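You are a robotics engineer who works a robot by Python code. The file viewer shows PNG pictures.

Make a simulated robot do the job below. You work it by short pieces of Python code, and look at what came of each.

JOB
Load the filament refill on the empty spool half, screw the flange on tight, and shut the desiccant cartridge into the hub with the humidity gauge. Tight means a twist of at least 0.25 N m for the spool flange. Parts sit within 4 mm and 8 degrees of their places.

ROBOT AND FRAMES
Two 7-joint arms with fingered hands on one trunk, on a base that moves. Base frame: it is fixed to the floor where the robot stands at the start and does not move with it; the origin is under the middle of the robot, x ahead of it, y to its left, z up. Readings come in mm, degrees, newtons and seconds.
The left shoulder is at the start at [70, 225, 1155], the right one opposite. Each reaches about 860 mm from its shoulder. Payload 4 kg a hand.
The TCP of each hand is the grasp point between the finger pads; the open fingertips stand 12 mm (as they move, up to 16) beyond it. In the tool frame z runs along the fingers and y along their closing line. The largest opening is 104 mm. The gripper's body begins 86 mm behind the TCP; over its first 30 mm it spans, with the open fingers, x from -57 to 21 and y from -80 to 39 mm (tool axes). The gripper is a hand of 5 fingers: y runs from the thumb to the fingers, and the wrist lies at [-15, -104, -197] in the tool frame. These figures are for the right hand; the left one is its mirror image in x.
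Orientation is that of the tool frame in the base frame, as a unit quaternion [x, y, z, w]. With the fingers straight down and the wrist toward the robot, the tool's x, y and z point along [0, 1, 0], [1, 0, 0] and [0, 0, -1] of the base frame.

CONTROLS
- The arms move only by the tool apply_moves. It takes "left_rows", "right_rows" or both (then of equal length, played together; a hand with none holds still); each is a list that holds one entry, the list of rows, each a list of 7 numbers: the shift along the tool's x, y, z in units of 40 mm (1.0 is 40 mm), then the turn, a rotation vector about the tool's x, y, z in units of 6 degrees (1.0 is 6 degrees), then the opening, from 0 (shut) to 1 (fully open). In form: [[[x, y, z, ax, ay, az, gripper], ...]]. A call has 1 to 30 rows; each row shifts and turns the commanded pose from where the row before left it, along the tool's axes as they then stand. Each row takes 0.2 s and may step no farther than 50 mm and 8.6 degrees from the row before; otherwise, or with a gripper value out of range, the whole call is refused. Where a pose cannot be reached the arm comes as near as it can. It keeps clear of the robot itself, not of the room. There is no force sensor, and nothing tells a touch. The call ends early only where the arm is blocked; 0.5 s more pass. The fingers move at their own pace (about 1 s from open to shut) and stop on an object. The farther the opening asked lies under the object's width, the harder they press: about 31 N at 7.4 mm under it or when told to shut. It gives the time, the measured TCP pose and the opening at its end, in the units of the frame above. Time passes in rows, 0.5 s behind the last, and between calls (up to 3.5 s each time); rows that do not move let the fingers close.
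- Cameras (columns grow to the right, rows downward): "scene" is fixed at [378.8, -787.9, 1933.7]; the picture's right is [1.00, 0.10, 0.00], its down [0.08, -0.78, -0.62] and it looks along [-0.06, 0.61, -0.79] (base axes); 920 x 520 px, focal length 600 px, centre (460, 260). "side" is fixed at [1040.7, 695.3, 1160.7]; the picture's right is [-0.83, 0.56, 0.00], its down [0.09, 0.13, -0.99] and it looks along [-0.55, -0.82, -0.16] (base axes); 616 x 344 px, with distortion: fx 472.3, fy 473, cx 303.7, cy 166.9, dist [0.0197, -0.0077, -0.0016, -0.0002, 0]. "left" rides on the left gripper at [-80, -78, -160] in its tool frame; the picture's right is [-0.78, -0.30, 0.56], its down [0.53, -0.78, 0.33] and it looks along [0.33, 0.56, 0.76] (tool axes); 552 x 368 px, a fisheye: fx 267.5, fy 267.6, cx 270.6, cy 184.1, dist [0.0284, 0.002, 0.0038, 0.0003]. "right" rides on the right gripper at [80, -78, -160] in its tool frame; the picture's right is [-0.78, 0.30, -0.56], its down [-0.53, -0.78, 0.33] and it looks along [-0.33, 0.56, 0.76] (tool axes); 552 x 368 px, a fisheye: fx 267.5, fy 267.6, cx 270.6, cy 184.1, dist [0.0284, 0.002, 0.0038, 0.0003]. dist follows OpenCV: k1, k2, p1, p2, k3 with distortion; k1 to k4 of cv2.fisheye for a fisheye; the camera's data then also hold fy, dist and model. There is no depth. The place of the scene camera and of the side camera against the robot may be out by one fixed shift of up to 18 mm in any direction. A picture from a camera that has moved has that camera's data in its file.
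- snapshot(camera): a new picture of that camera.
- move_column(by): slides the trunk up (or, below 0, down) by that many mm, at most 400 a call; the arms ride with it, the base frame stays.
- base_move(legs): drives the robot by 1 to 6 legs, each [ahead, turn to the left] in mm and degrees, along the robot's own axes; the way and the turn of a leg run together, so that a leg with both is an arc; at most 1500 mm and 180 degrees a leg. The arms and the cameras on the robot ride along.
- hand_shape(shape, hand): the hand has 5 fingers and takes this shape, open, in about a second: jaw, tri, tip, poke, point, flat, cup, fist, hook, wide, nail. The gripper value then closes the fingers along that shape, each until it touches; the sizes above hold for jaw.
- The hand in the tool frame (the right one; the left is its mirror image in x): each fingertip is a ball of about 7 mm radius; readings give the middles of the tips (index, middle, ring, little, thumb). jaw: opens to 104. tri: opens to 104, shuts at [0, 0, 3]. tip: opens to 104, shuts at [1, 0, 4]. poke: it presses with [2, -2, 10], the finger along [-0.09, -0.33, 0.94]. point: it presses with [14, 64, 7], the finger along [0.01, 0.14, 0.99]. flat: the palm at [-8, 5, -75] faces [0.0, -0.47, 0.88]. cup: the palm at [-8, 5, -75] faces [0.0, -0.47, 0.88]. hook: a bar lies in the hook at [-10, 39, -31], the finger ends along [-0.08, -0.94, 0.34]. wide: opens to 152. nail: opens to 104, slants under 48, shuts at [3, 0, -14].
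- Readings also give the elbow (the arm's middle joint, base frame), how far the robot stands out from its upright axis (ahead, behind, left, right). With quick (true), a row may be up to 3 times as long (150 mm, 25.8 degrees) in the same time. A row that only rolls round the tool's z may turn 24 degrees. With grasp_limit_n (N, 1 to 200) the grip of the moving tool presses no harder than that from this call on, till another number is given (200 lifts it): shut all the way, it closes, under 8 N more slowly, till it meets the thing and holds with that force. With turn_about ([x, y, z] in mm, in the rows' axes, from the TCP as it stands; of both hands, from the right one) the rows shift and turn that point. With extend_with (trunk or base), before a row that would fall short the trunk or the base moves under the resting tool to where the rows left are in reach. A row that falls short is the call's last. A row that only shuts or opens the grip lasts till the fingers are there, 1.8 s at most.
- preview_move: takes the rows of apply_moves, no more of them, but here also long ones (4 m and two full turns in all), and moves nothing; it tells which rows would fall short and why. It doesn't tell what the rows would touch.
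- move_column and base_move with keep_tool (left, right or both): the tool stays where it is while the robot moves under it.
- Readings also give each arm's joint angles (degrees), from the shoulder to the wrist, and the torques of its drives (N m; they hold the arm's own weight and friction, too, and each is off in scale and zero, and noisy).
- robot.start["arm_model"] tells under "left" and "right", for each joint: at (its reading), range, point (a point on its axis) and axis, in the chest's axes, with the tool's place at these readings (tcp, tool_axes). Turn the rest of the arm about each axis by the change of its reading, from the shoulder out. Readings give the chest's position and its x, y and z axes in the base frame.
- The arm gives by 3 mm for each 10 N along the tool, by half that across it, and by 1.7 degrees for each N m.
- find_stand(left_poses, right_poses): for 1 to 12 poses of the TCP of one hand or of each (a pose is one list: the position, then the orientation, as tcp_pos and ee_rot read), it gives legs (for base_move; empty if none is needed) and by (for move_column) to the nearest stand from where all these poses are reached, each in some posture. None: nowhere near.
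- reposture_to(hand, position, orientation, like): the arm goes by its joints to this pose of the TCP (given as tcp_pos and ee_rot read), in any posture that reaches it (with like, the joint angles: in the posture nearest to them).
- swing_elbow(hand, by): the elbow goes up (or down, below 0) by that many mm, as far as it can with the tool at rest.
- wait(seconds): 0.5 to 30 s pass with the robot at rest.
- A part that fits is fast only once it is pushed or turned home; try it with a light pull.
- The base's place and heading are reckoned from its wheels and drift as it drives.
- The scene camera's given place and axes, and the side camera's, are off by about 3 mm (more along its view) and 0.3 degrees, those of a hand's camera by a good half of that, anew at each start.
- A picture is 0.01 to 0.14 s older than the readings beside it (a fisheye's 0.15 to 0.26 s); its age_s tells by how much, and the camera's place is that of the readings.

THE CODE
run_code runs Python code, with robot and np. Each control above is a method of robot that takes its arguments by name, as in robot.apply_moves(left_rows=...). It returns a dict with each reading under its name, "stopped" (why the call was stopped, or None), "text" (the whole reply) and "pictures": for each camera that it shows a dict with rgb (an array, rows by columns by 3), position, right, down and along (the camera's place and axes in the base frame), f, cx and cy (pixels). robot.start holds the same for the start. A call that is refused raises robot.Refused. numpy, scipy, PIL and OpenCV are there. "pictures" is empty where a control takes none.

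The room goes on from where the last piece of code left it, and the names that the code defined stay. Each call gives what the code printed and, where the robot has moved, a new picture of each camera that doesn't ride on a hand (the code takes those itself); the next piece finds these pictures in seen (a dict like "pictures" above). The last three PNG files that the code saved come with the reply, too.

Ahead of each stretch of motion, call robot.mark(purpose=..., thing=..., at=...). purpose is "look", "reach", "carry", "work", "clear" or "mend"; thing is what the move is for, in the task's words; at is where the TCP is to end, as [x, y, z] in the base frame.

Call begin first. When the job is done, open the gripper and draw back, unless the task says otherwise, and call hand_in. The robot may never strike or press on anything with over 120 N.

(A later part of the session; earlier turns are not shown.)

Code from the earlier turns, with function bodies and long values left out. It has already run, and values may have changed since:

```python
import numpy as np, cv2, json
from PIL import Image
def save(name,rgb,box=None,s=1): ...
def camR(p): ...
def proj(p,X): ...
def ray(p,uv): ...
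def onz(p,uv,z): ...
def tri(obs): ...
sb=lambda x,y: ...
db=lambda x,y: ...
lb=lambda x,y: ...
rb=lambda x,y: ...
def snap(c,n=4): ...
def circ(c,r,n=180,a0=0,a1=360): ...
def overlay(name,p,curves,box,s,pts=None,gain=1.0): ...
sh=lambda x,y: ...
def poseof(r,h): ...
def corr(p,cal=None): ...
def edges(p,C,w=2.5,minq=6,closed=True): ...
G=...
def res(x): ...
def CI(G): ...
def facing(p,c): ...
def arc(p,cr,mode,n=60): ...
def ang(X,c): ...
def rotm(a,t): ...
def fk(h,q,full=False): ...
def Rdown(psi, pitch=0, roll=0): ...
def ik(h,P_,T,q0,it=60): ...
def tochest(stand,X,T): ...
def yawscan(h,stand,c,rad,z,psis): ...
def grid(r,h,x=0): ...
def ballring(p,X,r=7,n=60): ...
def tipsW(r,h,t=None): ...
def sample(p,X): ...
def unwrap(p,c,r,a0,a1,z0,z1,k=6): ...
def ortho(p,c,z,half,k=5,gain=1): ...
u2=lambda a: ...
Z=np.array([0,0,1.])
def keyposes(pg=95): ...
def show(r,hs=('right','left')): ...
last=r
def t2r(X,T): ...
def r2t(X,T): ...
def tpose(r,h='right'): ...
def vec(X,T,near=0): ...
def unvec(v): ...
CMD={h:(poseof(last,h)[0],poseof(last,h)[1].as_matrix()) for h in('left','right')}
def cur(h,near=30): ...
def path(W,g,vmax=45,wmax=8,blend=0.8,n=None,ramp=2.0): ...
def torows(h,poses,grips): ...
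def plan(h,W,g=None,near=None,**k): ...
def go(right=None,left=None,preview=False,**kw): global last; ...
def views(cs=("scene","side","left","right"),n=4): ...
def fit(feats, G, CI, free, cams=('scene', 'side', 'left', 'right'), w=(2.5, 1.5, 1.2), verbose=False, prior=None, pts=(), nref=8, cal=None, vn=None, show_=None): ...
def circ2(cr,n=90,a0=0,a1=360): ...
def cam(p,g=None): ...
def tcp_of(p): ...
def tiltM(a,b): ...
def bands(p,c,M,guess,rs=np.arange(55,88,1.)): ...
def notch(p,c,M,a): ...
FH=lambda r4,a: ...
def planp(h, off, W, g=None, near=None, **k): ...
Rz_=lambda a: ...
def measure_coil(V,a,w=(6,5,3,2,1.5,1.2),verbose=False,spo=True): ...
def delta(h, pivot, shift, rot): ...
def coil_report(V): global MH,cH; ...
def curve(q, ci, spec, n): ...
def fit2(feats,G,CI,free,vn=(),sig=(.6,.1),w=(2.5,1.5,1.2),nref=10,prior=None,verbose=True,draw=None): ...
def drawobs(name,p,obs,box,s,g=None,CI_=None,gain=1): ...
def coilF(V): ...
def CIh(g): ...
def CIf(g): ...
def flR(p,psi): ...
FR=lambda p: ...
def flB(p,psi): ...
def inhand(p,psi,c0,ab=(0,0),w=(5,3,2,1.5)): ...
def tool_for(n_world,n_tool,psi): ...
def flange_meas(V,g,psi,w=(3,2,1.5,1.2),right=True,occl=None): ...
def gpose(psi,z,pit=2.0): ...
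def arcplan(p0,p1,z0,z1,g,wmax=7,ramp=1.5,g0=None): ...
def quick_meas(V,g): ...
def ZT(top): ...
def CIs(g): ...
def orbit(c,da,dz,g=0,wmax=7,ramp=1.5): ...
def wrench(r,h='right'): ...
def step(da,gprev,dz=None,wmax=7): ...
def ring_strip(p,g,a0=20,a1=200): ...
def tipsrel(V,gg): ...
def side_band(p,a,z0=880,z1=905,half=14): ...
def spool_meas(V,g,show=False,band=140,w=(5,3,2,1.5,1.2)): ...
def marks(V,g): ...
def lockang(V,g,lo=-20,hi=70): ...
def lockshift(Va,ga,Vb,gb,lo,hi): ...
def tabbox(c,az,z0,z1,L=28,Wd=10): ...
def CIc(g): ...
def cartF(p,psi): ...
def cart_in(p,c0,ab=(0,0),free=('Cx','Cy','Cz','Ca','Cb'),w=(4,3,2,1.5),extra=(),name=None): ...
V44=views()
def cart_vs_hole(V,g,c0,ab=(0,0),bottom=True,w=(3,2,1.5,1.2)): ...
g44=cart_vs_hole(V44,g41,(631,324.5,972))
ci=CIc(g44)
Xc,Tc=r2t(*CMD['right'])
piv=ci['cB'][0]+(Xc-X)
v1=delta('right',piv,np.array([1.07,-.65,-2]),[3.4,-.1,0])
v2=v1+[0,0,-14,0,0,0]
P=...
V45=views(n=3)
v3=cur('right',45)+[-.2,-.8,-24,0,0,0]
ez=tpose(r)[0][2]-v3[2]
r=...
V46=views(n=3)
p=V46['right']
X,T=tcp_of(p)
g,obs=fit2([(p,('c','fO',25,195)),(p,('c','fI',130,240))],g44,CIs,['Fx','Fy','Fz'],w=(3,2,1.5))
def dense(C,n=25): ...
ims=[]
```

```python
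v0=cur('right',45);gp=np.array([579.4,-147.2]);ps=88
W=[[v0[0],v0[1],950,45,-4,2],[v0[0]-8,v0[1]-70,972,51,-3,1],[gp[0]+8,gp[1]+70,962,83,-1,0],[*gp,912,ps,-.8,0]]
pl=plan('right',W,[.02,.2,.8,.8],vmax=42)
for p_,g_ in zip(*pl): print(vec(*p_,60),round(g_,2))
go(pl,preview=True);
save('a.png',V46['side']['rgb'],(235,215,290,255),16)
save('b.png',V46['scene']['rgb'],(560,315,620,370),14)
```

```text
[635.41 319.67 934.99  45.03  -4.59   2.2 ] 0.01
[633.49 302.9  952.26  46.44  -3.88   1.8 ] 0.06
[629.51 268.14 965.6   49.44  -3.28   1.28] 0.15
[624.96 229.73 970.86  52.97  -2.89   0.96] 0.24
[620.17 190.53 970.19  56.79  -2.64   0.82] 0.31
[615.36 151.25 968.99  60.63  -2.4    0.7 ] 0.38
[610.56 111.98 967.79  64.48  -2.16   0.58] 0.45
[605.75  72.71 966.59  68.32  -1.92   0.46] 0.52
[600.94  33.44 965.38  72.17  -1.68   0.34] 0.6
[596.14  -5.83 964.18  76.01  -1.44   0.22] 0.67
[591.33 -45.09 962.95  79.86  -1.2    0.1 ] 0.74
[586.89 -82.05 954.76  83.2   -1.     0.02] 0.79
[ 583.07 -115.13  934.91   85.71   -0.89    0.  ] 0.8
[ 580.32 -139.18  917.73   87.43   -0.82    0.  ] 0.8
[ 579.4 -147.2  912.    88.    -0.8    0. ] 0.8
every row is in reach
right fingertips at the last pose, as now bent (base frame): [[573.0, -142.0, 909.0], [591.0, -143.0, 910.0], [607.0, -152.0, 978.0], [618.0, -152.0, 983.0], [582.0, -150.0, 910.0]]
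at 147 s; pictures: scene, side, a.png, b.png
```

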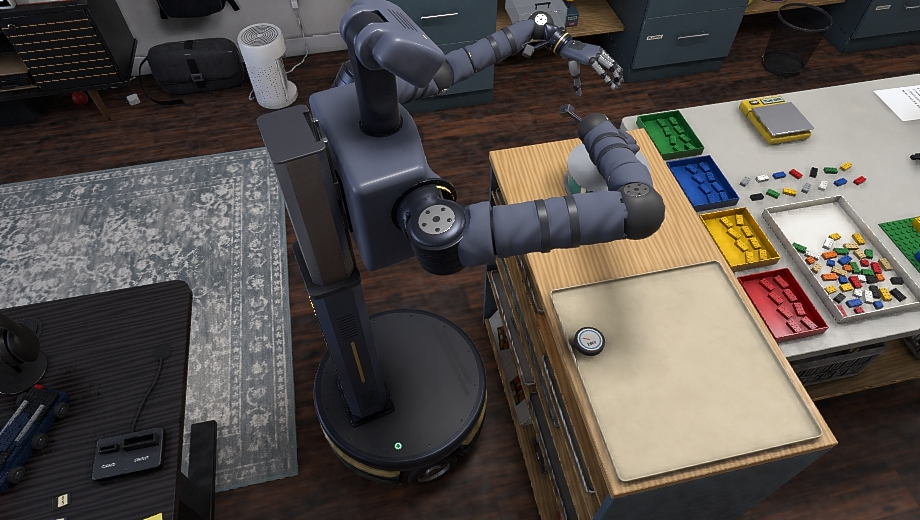

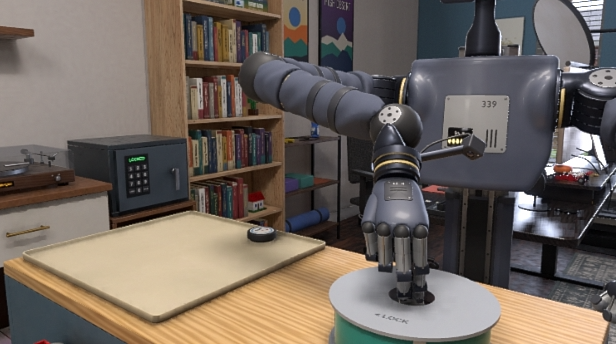

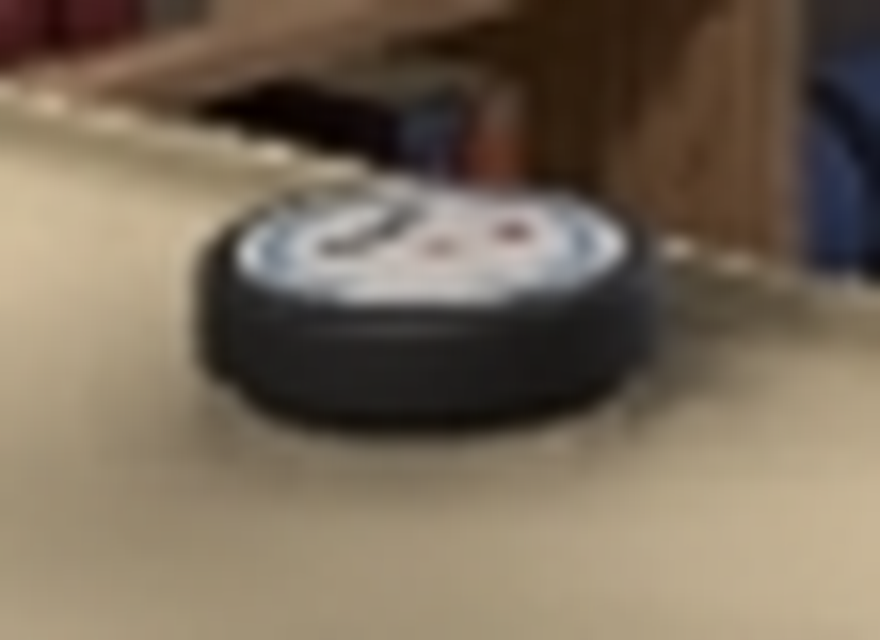

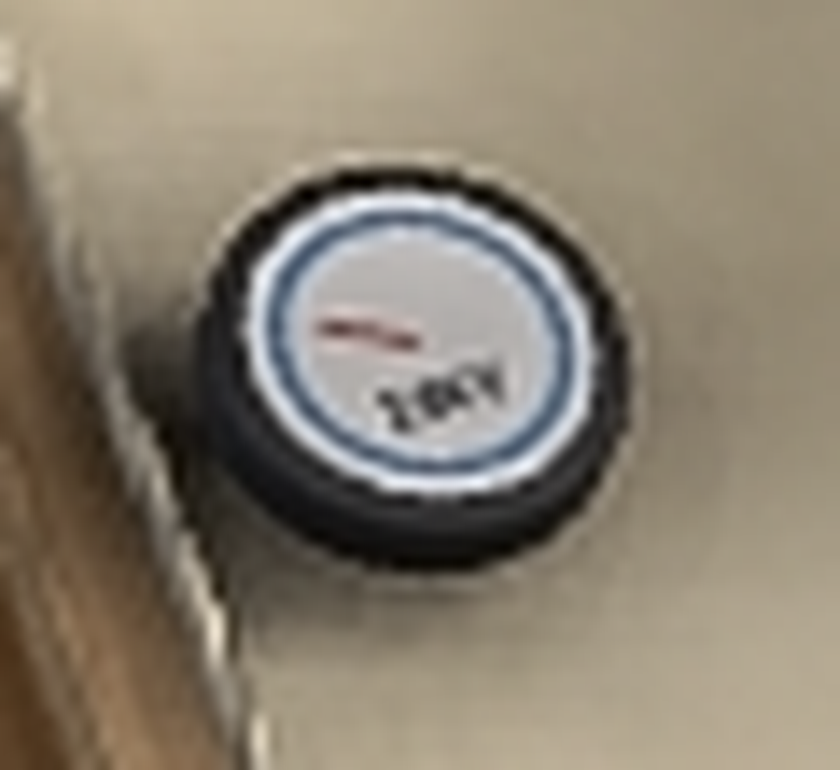

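```python
P=list(pl[0]);P[0]=(P[0][0]+Z*3,P[0][1]);P[1]=(P[1][0]+Z*3,P[1][1])
robot.mark(purpose="reach",thing="humidity gauge",at=[float(gp[0]),float(gp[1]),912.])
r=go((P,pl[1]))
V47=views()
save('a.png',V47['right']['rgb'],(150,140,340,330),5)
save('b.png',V47['side']['rgb'],(215,170,315,260),10)
save('c.png',V47['scene']['rgb'],(560,130,660,220),10)
```

```text
right rows 15 true pose [ 578.72 -145.75  911.3    88.33   -0.92   -0.34] err [-0.7   1.44 -0.7 ] rot err [ 0.11 -0.34  0.33] w 85.3 
  q [112.3, 113.7, -114.8, 124.0, 109.2, -65.9, -52.2] tau [0.23, -5.65, 6.06, 1.32, 0.39, 0.33, 0.15] 
  tips [[9.4, 47.6, 4.4], [-9.4, 48.3, 3.8], [-26.0, -7.7, -54.5], [-35.4, -7.9, -61.6], [-0.1, -50.4, 2.6]]
t 150.9 stopped None chest [109.5, 27.7, 1153.9]
at 151 s; pictures: scene, side, a.png, b.png, c.png
```

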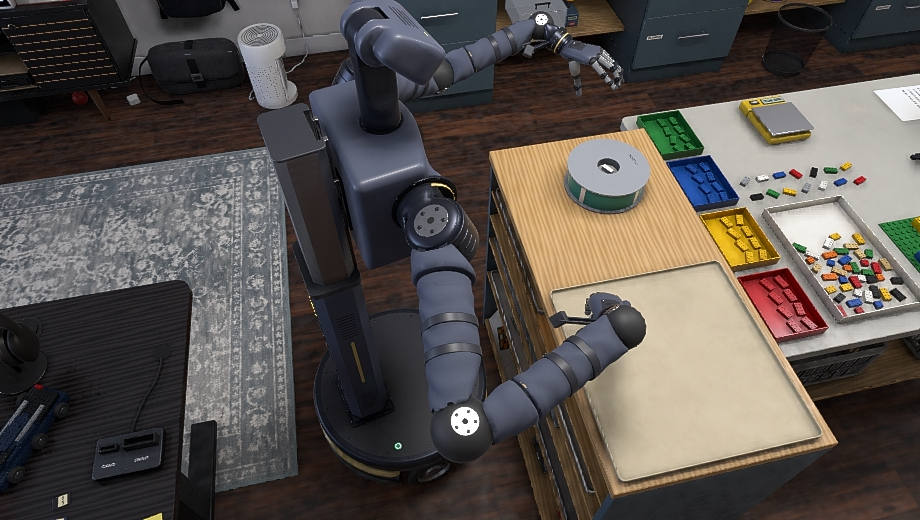

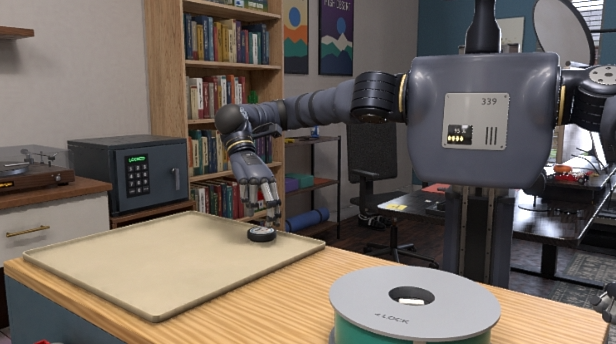

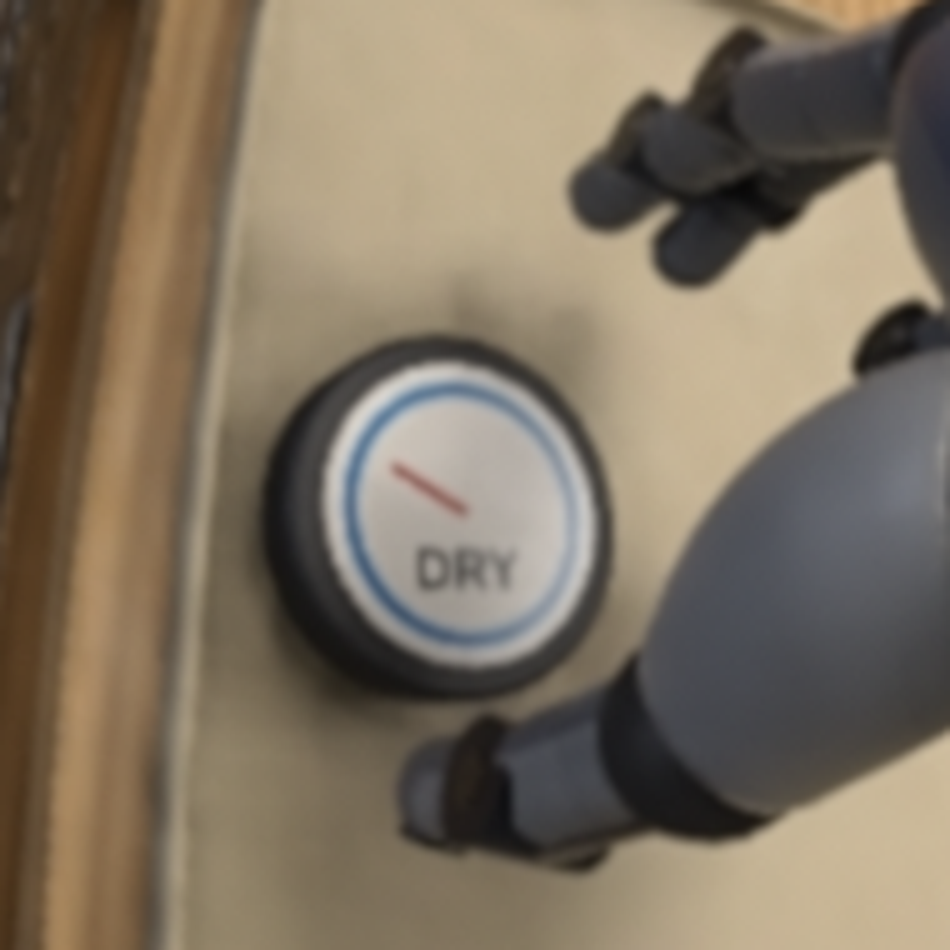

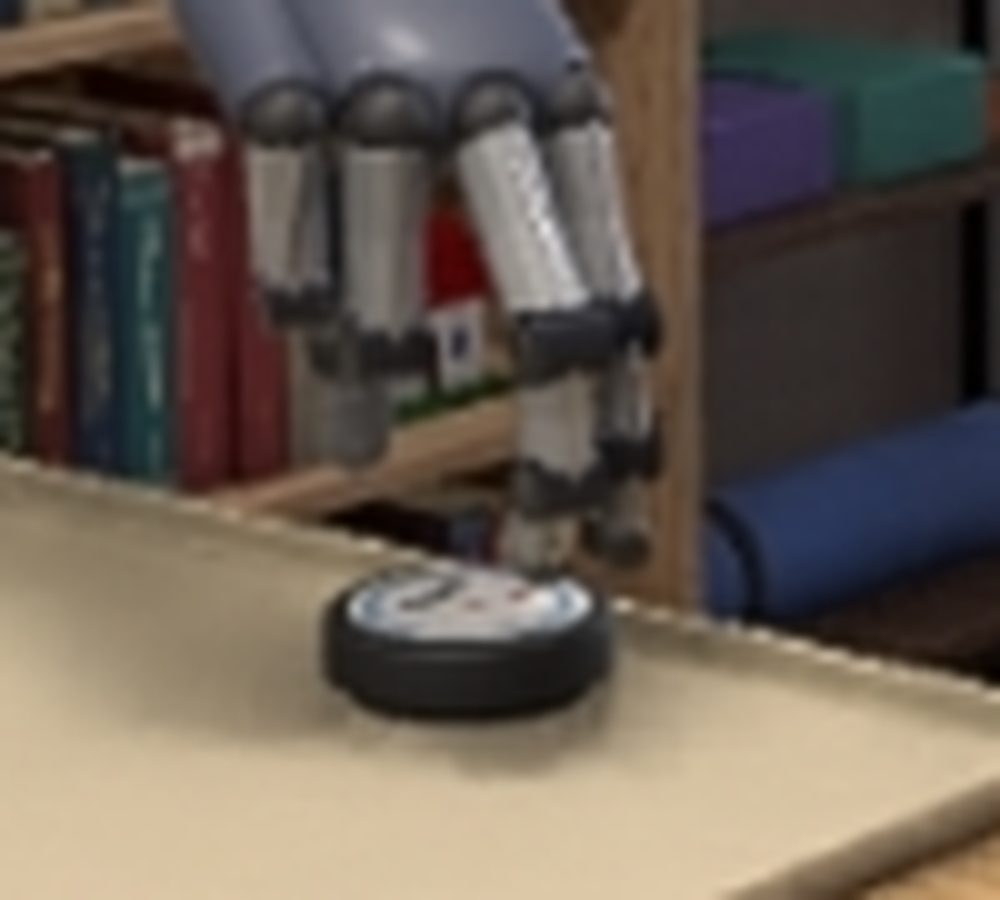

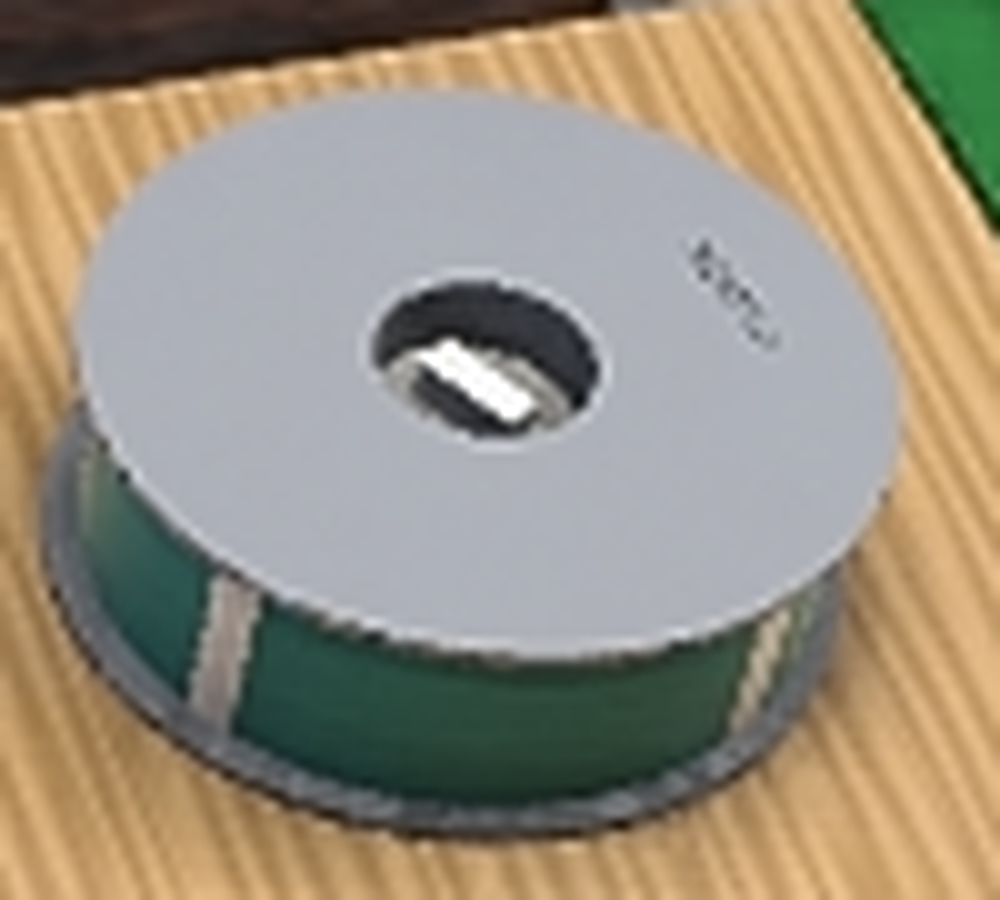

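```python
def CIg(g):
    M=tiltM(g['Ga'],g['Gb']);c=np.array([g['Gx'],g['Gy'],g['Gz']]);n=M[:,2]
    d=CIs(g);d.update(gD=(c,g['GD'],M),gT=(c-g['Gt']*n,g['GR'],M),gH=(c-g['Gh']*n,g['GR'],M),gP=(c-g['Gp']*n,g['Gr'],M),gPT=(c-g['Gh']*n,g['Gr'],M));return d
G.update(Gx=579.4,Gy=-147.2,Gz=880.9,Ga=0,Gb=0,GD=25.6,GR=30.5,Gt=1.5,Gh=12.5,Gp=18.4,Gr=27)
p,d,s=V47['right'],V47['side'],V46['scene']
F=[(p,('c','gD',0,359)),(p,('c','gT',-50,130)),(p,('c','gH',170,280)),(s,('c','gD',0,359)),(s,('c','gT',0,160)),(s,('c','gH',215,310)),
   (V46['side'],('c','gD',0,130)),(V46['side'],('s','gT','gH',1,.2,.8)),(V46['side'],('c','gP',10,110)),(V46['side'],('c','gH',-30,-5))]
gg,obs=fit2(F,G,CIg,['Gx','Gy','Gz','GD','GR','Gt','Gh','Gp'],vn=[p],sig=(1.5,.1),w=(3,2,1.5,1.2))
ci=CIg(gg);cv=[circ2(ci[k],100) for k in('gD','gT','gH','gP')]
overlay('a.png',cam(p),cv,(195,200,280,290),10,gain=1.8)
overlay('b.png',cam(V46['side']),cv,(240,220,285,250),22,gain=1.8)
p['nz']=np.zeros(6)
g1,obs=fit2(F[:3],gg,CIg,['Gx','Gy','Gz'],w=(2,1.5));X,T=tcp_of(p);print(vec(X,T),np.array([g1['Gx'],g1['Gy'],g1['Gz']])-X)
```

```text
right gD_0_359 70/70 -0.09 0.11 | right gT_-50_130 69/69 0.16 0.16 | right gH_170_280 46/46 0.10 0.10 | scene gD_0_359 46/47 0.22 0.33 | scene gT_0_160 19/25 -0.87 0.87 | scene gH_215_310 16/16 -0.15 0.15 | side gD_0_130 14/14 0.07 0.12 | side gT_gH_1 8/8 0.23 0.23 | side gP_10_110 13/13 0.00 0.01 | side gH_-30_-5 8/8 -0.04 0.06
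Gx=579.51(0.2), Gy=-148.03(0.2), Gz=880.01(0.2), GD=24.75(0.1), GR=30.04(0.2), Gt=2.03(0.4), Gh=12.99(0.5), Gp=17.52(0.3)
view noise [('right', [-0.44, 1.1, 5.67, 0.0, -0.0, 0.0])]
right gD_0_359 70/70 -0.11 0.12 | right gT_-50_130 69/69 0.09 0.09 | right gH_170_280 47/47 -0.01 0.11
Gx=577.15(0.2), Gy=-150.37(0.1), Gz=885.29(0.3)
[ 579.63 -146.65  911.29   88.22   -0.9    -0.15] [ -2.48  -3.71 -26.01]
at 151 s; pictures: a.png, b.png
```

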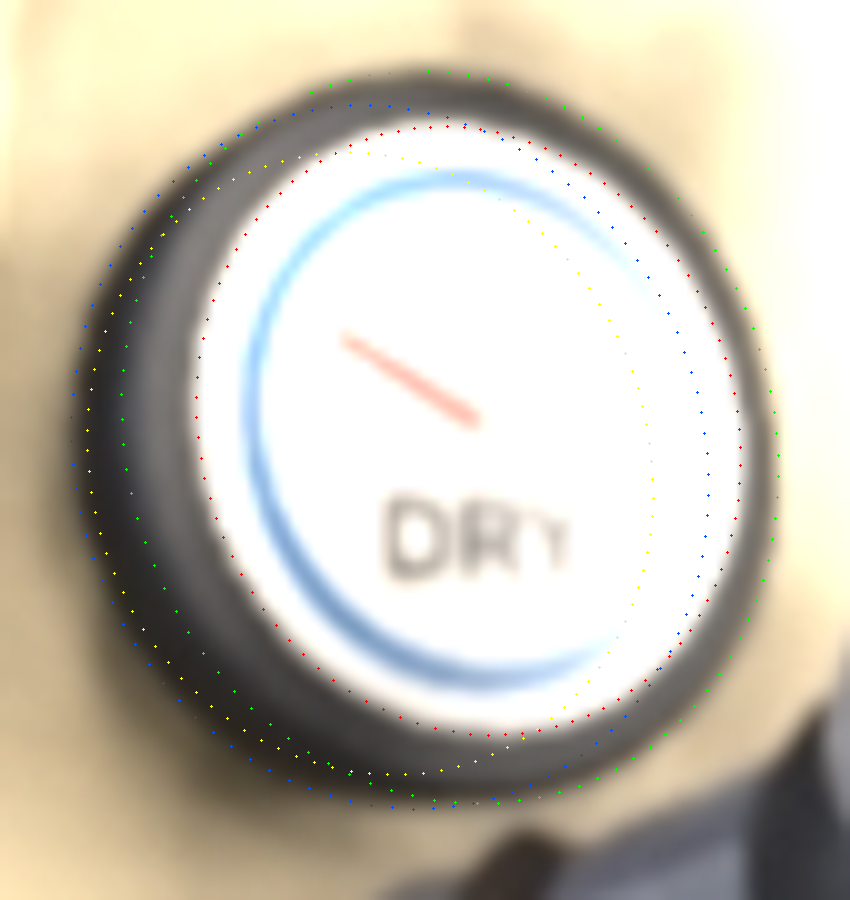

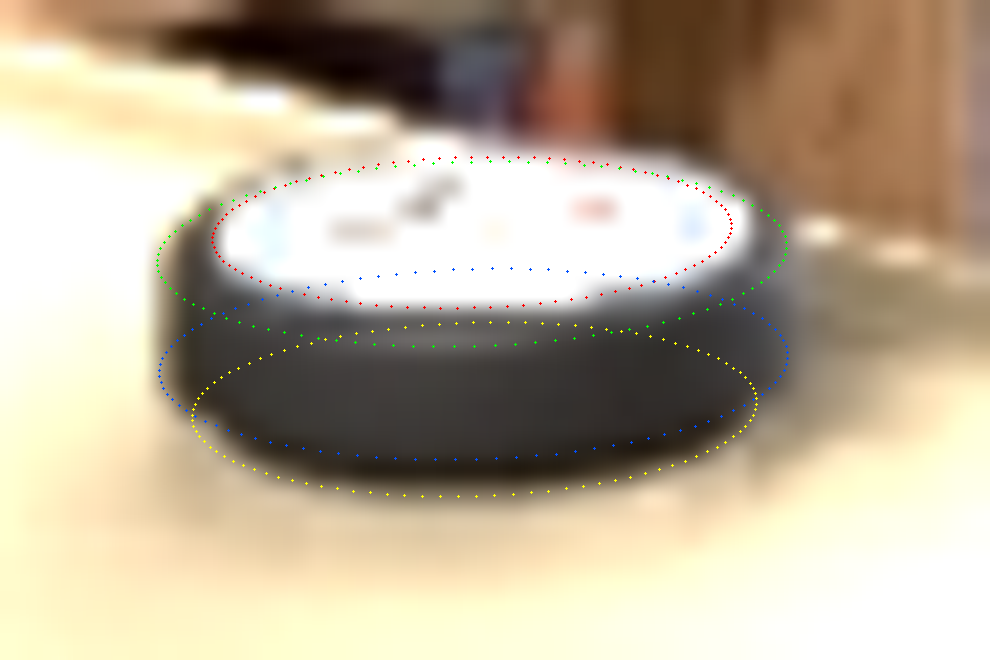

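```python
g1,obs=fit2(F[:3],dict(gg,Gz=880.5),CIg,['Gx','Gy','GD','GR','Gh'],w=(3,2,1.5))
G.update({k:g1[k] for k in('GD','GR','Gh','Gt','Gp')})
X,T=tcp_of(p);dv=np.array([g1['Gx'],g1['Gy']])-(X[:2]+tpose(last)[0][:2])/2;print(dv)
v0=cur('right',88);e=v0.copy();e[:2]+=np.clip(dv,-3,3);e[2]=877
pl=plan('right',[e],[.72],vmax=13)
P=pl[0]+[pl[0][-1]];Gs=np.r_[pl[1],0]
robot.mark(purpose="reach",thing="humidity gauge",at=[float(x) for x in e[:3]])
r=go((P,Gs),grasp_limit_n=9)
V48=views(('side','right'))
def gaugeF(p,psi): return [(p,('c','gD',psi-10,psi+150)),(p,('c','gD',psi+235,psi+300)),(p,('c','gH',psi+80,psi+150))]
def gauge_in(p,c0,ab=(0,0),free=('Gx','Gy','Gz','Ga','Gb'),w=(4,3,2,1.5),name=None):
    X,T=tcp_of(p);psi=round(vec(X,T,90)[3])
    g,obs=fit2(gaugeF(p,psi),dict(G,Gx=c0[0],Gy=c0[1],Gz=c0[2],Ga=ab[0],Gb=ab[1]),CIg,list(free),w=w)
    c=np.array([g['Gx'],g['Gy'],g['Gz']]);M=tiltM(g['Ga'],g['Gb'])
    print('tcp',vec(X,T),'dial centre in tool',T.T@(c-X),(T.T@M[:,2]).round(3).tolist())
    if name:
        ci=CIg(g);pts=np.vstack([ob[3][ob[5]] for ob in obs])
        overlay(name,cam(p),[circ2(ci[k],120) for k in('gD','gT','gH')]+[ballring(cam(p),X+T@np.array(t)) for t in np.array(p['r']['right_fingertips'])[[0,1,4]]],(200,150,340,300),6,pts=pts)
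    return g,T.T@(c-X),T.T@M[:,2]
g48,offg,axg=gauge_in(V48['right'],(g1['Gx'],g1['Gy'],880.5),name='a.png')
save('b.png',V48['side']['rgb'],(225,190,300,255),13)
```

```text
right gD_0_359 70/70 0.00 0.10 | right gT_-50_130 69/69 -0.01 0.09 | right gH_170_280 47/47 -0.01 0.10
Gx=579.21(0.1), Gy=-148.48(0.1), GD=25.26(0.1), GR=30.84(0.1), Gh=13.34(0.6)
[ 0.04 -2.27]
right rows 6 true pose [ 579.29 -148.06  877.9    88.44   -0.8    -0.34] err [-0.16  1.41  0.9 ] rot err [-0.   -0.34  0.44] w 56.1 
  q [112.5, 113.6, -121.6, 122.3, 107.0, -61.2, -55.7] tau [0.65, -4.75, 5.94, 1.8, 0.53, 0.22, 0.1] 
  tips [[9.0, 33.0, 4.1], [-9.2, 32.7, 4.0], [-25.1, -6.7, -55.7], [-36.6, -8.4, -63.6], [1.0, -38.5, 3.4]]
t 153.6 stopped None chest [109.7, 28.0, 1155.0]
right gD_78_238 58/58 0.09 0.21 | right gD_323_388 18/22 -0.03 0.13 | right gH_168_238 26/33 -0.12 0.50
Gx=582.81(0.2), Gy=-146.47(0.3), Gz=874.19(0.5), Ga=5.09(0.8), Gb=4.51(0.6)
tcp [ 580.92 -147.79  877.98   88.12   -0.8    -0.17] dial centre in tool [-1.84  1.33  3.82] [-0.084, -0.072, -0.994]
at 154 s; pictures: scene, side, a.png, b.png
```

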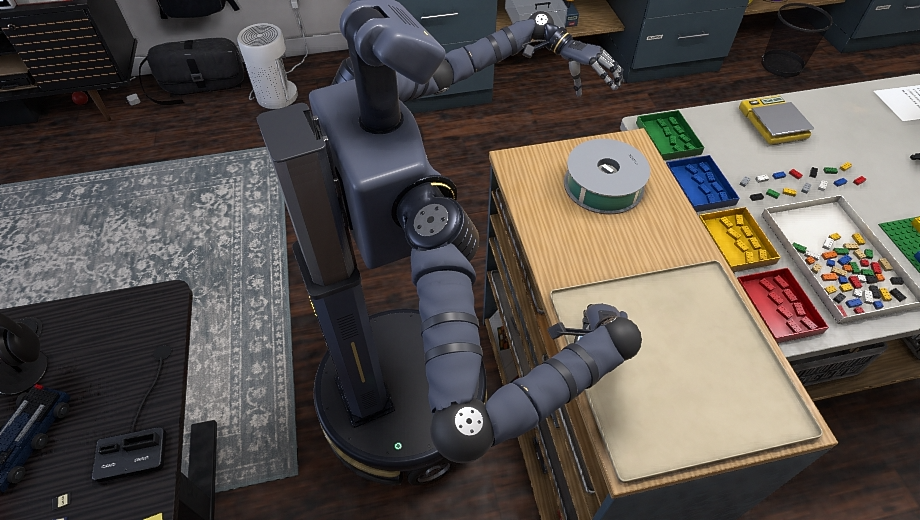

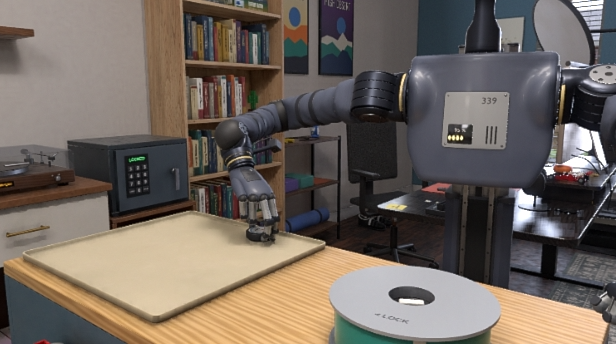

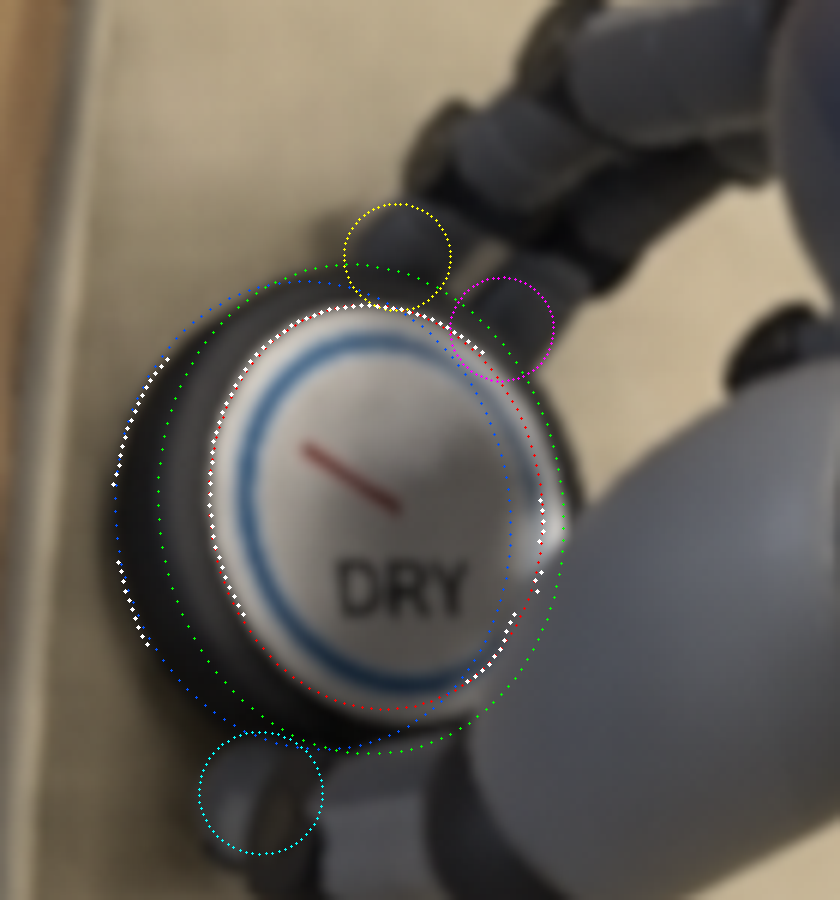

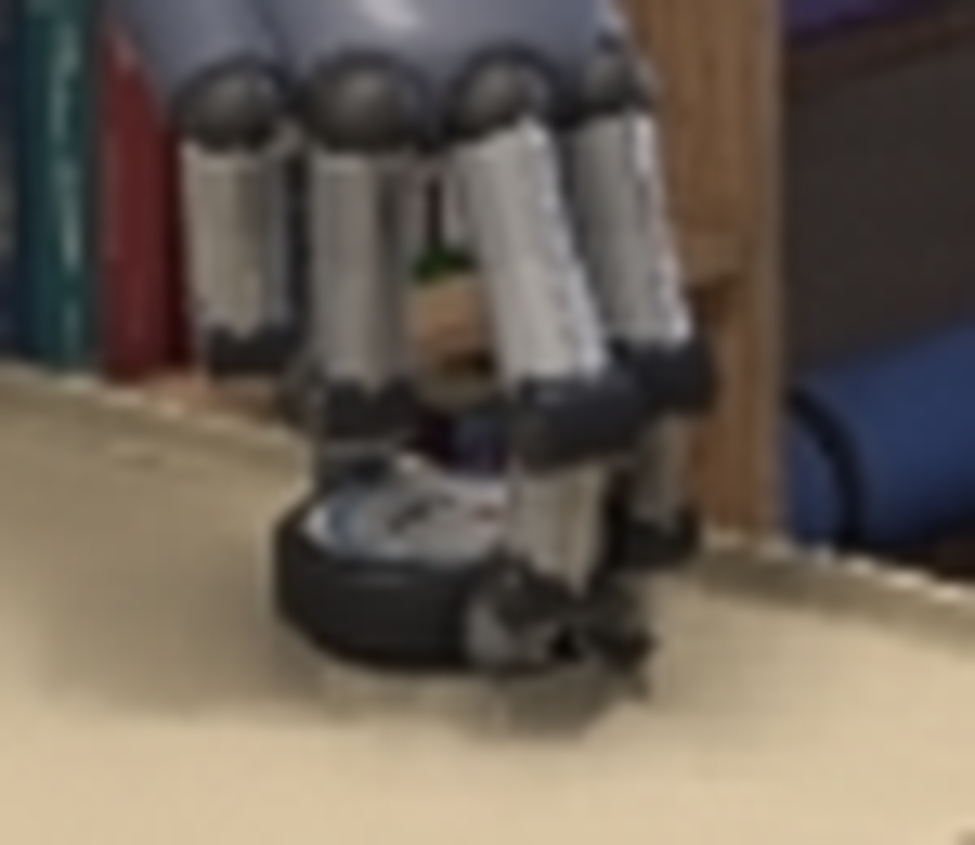

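```python
v0=cur('right',88);hc=np.array([632.2,322.2]);ps=75
e=hc+2*np.array(u2(ps))[:2]+[1.2,-1.5]
W=[[v0[0],v0[1],900,88,-.8,0],[v0[0]+10,v0[1]+80,955,86,-.8,0],[e[0]-10,e[1]-90,975,ps+2,-.8,0],[*e,960,ps,-.8,0]]
pl=plan('right',W,[0]*4,vmax=38,ramp=3)
print(len(pl[0]))
robot.mark(purpose="carry",thing="humidity gauge",at=[float(e[0]),float(e[1]),960.])
r=go(pl)
V49=views()
save('a.png',V49['right']['rgb'],(180,150,340,310),6)
save('b.png',V49['side']['rgb'],(360,225,470,320),9)
save('c.png',V49['left']['rgb'],(365,30,470,130),9)
```

```text
17
right rows 17 true pose [630.97 323.49 961.1   75.22  -0.72  -0.26] err [-2.96  0.83  1.1 ] rot err [-0.14 -0.23  0.22] w 53.0 
  q [104.4, 25.3, -110.3, 90.0, 88.5, -40.7, 23.7] tau [16.27, 0.53, 6.99, -1.11, -0.29, 0.75, 0.18] 
  tips [[9.0, 33.0, 4.1], [-9.2, 32.0, 4.1], [-24.8, -4.4, -64.6], [-37.2, -6.2, -72.1], [0.8, -36.9, 3.1]]
t 157.6 stopped None chest [109.8, 28.1, 1155.0]
at 158 s; pictures: scene, side, a.png, b.png, c.png
```

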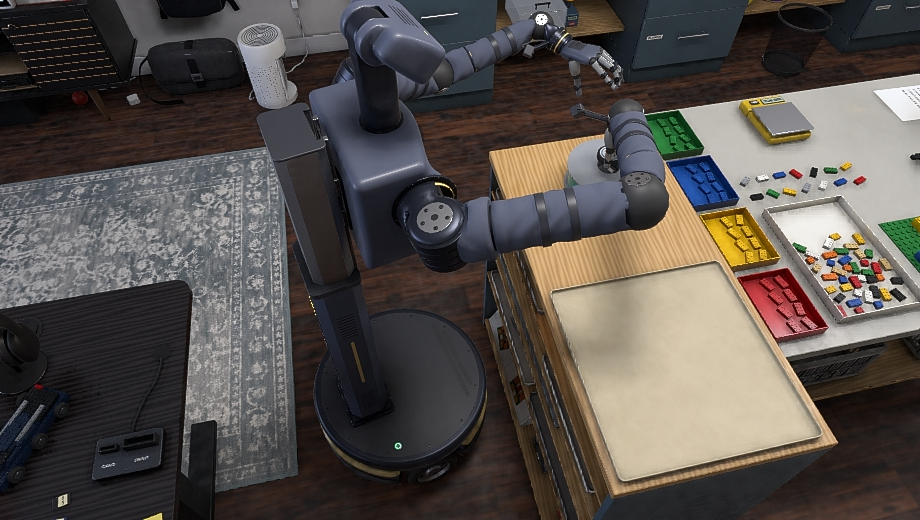

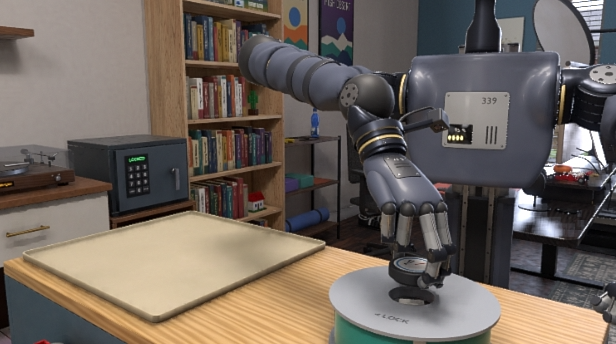

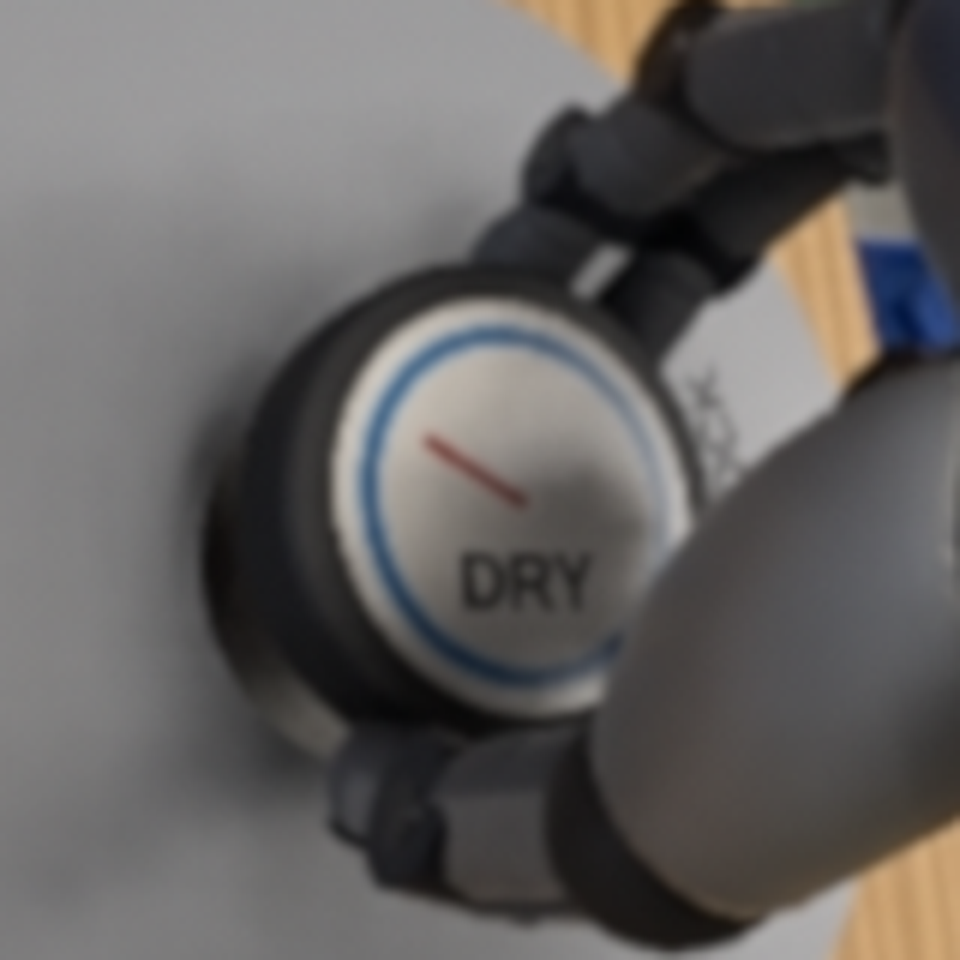

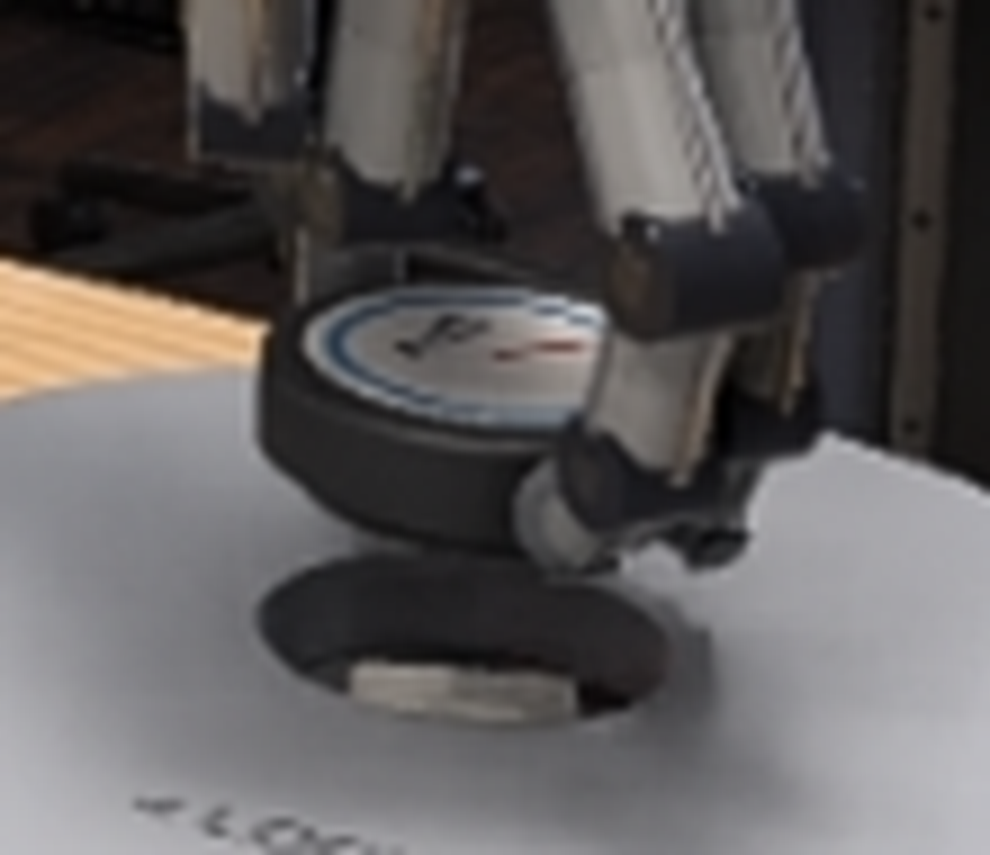

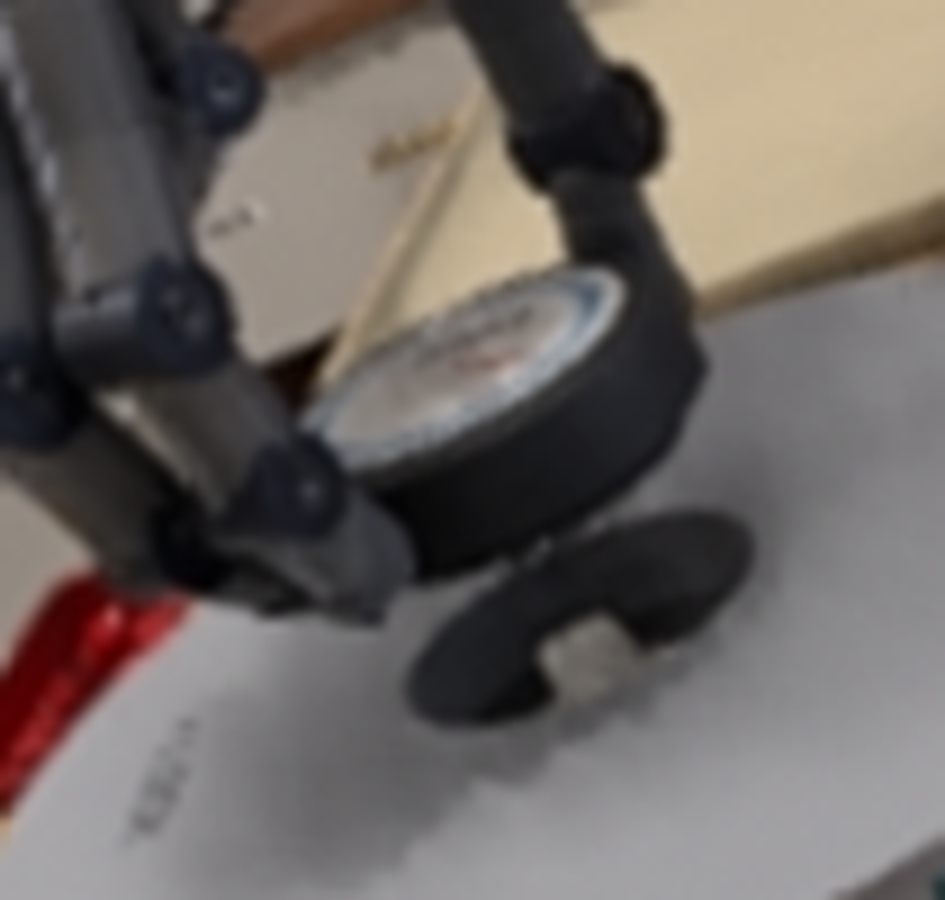

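```python
def gauge_vs_hole(V,g,c0,ab=(0,0),hole=True,w=(2.5,2,1.5,1.2),extra=(),held=True):
    l,d,p=V['left'],V['side'],V['right'];psi=round(vec(*tcp_of(p),90)[3])
    F=[(l,('c','fO',80,180)),(l,('c','fO',0,60)),(l,('c','spO',193,212)),(l,('c','spU',75,185)),
       (d,('c','fO',-30,110)),(d,('c','fO',250,300)),(d,('c','fO',130,165)),(p,('c','fO',psi-5,psi+150)),
       (p,('c','gD',psi-70,psi+170)),(p,('c','gH',psi+40,psi+75)),(d,('c','gD',-150,40)),(l,('c','gD',100,260)),(d,('s','gT','gH',-1,.3,.9))]
    if hole: F+=[(l,('c','fI',20,80)),(l,('c','fI',160,250)),(d,('c','fI',-80,-10)),(d,('c','fI',85,130)),(p,('c','fI',psi+100,psi+135)),(d,('c','gP',-15,30))]
    g,obs=fit2(F,dict(g,Gx=c0[0],Gy=c0[1],Gz=c0[2],Ga=ab[0],Gb=ab[1],**{k:G[k] for k in('GD','GR','Gh','Gt','Gp','Gr')}),CIg,['Fx','Fy','Fz','Gx','Gy','Gz','Ga','Gb']+list(extra),vn=[l,p],sig=(1.5,.2),w=w)
    ci=CIg(g);h=np.array([g['Fx'],g['Fy'],g['Fz']]);print('dial - hole',ci['gD'][0]-h,'head bottom',ci['gH'][0]-h,'plug - hole',ci['gP'][0]-h)
    ims=[]
    for q,box,s in((d,(375,240,455,320),6),(l,(385,45,465,125),6),(p,(205,180,305,280),4.8)):
        pts=np.vstack([ob[3][ob[5]] for ob in obs if ob[0] is q])
        ims.append(overlay(None,cam(q),[circ2(ci[k],70) for k in('gD','gH','gP','fI')],box,s,pts=pts,gain=1.3)[:480,:480])
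    Image.fromarray(np.hstack(ims)).save('a.png')
    return g
# dial centre by triangulating the foot of the needle
X0,e_=tri([(cam(V49['right']),np.array((523,503))/6+(180,150)-.5),(cam(V49['side']),np.array((495,358))/9+(360,225)-.5)]);print(X0,e_)
V49['left']['nz']=V44['left']['nz'].copy()
g49=gauge_vs_hole(V49,g44,X0)
```

```text
[630.79 323.83 964.48] [array([-0.3, -0.6]), array([-0.4, -0.1])]
left fO_80_180 70/70 0.01 0.10 | left fO_0_60 25/26 0.20 0.20 | left spO_193_212 10/10 0.41 0.41 | left spU_75_185 70/70 -0.20 0.30 | side fO_-30_110 70/70 0.10 0.10 | side fO_250_300 31/31 -0.10 0.10 | side fO_130_165 17/20 0.20 0.20 | right fO_70_225 69/70 0.00 0.10 | right gD_5_245 70/70 0.00 0.10 | right gH_115_150 11/14 0.00 0.20 | side gD_-150_40 34/34 0.20 0.21 | left gD_100_260 27/27 0.11 0.21 | side gT_gH_-1 8/8 0.10 0.10 | left fI_20_80 8/8 -0.20 0.20 | left fI_160_250 12/12 -0.25 0.25 | side fI_-80_-10 9/9 -0.10 0.10 | side fI_85_130 8/8 -0.10 0.15 | right fI_175_210 13/13 -0.01 0.09 | side gP_-15_30 10/10 -0.15 0.15
Fx=632.37(0.3), Fy=322.24(0.3), Fz=925.11(0.2), Gx=629.74(0.3), Gy=323.70(0.3), Gz=964.52(0.2), Ga=-1.09(0.3), Gb=-0.67(0.3)
view noise [('left', [1.15, -0.3, -1.02, 0.08, 0.12, 0.07]), ('right', [-1.25, -0.25, 0.18, 0.05, -0.01, 0.01])]
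dial - hole [-2.63  1.46 39.41] head bottom [-2.47  1.21 26.07] plug - hole [-2.42  1.13 21.89]
at 158 s; pictures: a.png
```

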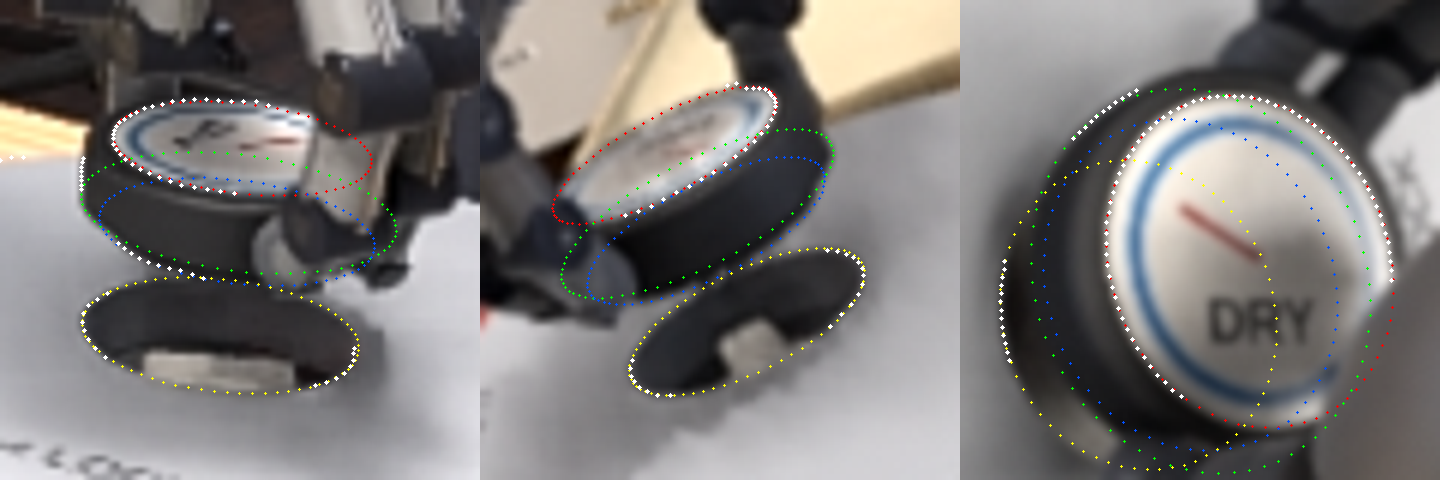

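```python
NEAR=75
ci=CIg(g49);X,T=tpose(last);Xc,Tc=r2t(*CMD['right'])
v1=delta('right',ci['gP'][0]+(Xc-X),np.array([2.42,-1.13,-18.5]),[1.1,.67,0])
robot.mark(purpose="carry",thing="humidity gauge",at=[float(x) for x in v1[:3]])
X1,_=tpose(last)
r=go(plan('right',[v1],[0],vmax=8))
V50=views();V50['left']['nz']=V49['left']['nz'].copy()
c0=ci['gD'][0]+tpose(r)[0]-X1
g50=gauge_vs_hole(V50,g49,c0,hole=False)
save('b.png',V50['side']['rgb'],(360,235,470,325),9)
save('c.png',V50['left']['rgb'],(375,45,470,135),9)
```

```text
right rows 5 true pose [633.84 321.56 942.2   75.23  -1.88   0.69] err [-2.66  0.3   0.71] rot err [ 0.12 -0.28  0.23] w 52.9 
  q [102.9, 26.0, -112.0, 90.1, 87.4, -37.0, 24.0] tau [16.3, 0.24, 7.23, -1.17, -0.23, 0.77, 0.17] 
  tips [[9.0, 33.0, 4.1], [-9.2, 32.0, 4.1], [-24.8, -4.4, -64.6], [-37.2, -6.2, -72.1], [0.2, -37.4, 3.2]]
t 158.9 stopped None chest [110.0, 29.0, 1153.1]
left fO_80_180 70/70 0.10 0.10 | left fO_0_60 25/26 0.11 0.11 | left spO_193_212 10/10 0.19 0.24 | left spU_75_185 70/70 -0.19 0.19 | side fO_-30_110 70/70 0.01 0.10 | side fO_250_300 31/31 0.00 0.10 | side fO_130_165 17/20 0.20 0.20 | right fO_70_225 70/70 0.01 0.11 | right gD_5_245 70/70 0.02 0.08 | right gH_115_150 10/14 -0.07 0.16 | side gD_-150_40 29/34 0.09 0.12 | left gD_100_260 27/27 -0.01 0.09 | side gT_gH_-1 8/8 0.03 0.05
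Fx=632.26(0.3), Fy=322.32(0.3), Fz=925.08(0.2), Gx=632.77(0.3), Gy=321.81(0.3), Gz=945.46(0.2), Ga=0.51(0.3), Gb=0.34(0.3)
view noise [('left', [1.26, -0.57, -0.82, 0.06, 0.13, 0.12]), ('right', [-0.71, -0.41, -0.47, -0.07, -0.08, -0.04])]
dial - hole [ 0.51 -0.51 20.38] head bottom [ 0.43 -0.39  7.03] plug - hole [ 0.41 -0.35  2.86]
at 159 s; pictures: scene, side, a.png, b.png, c.png
```

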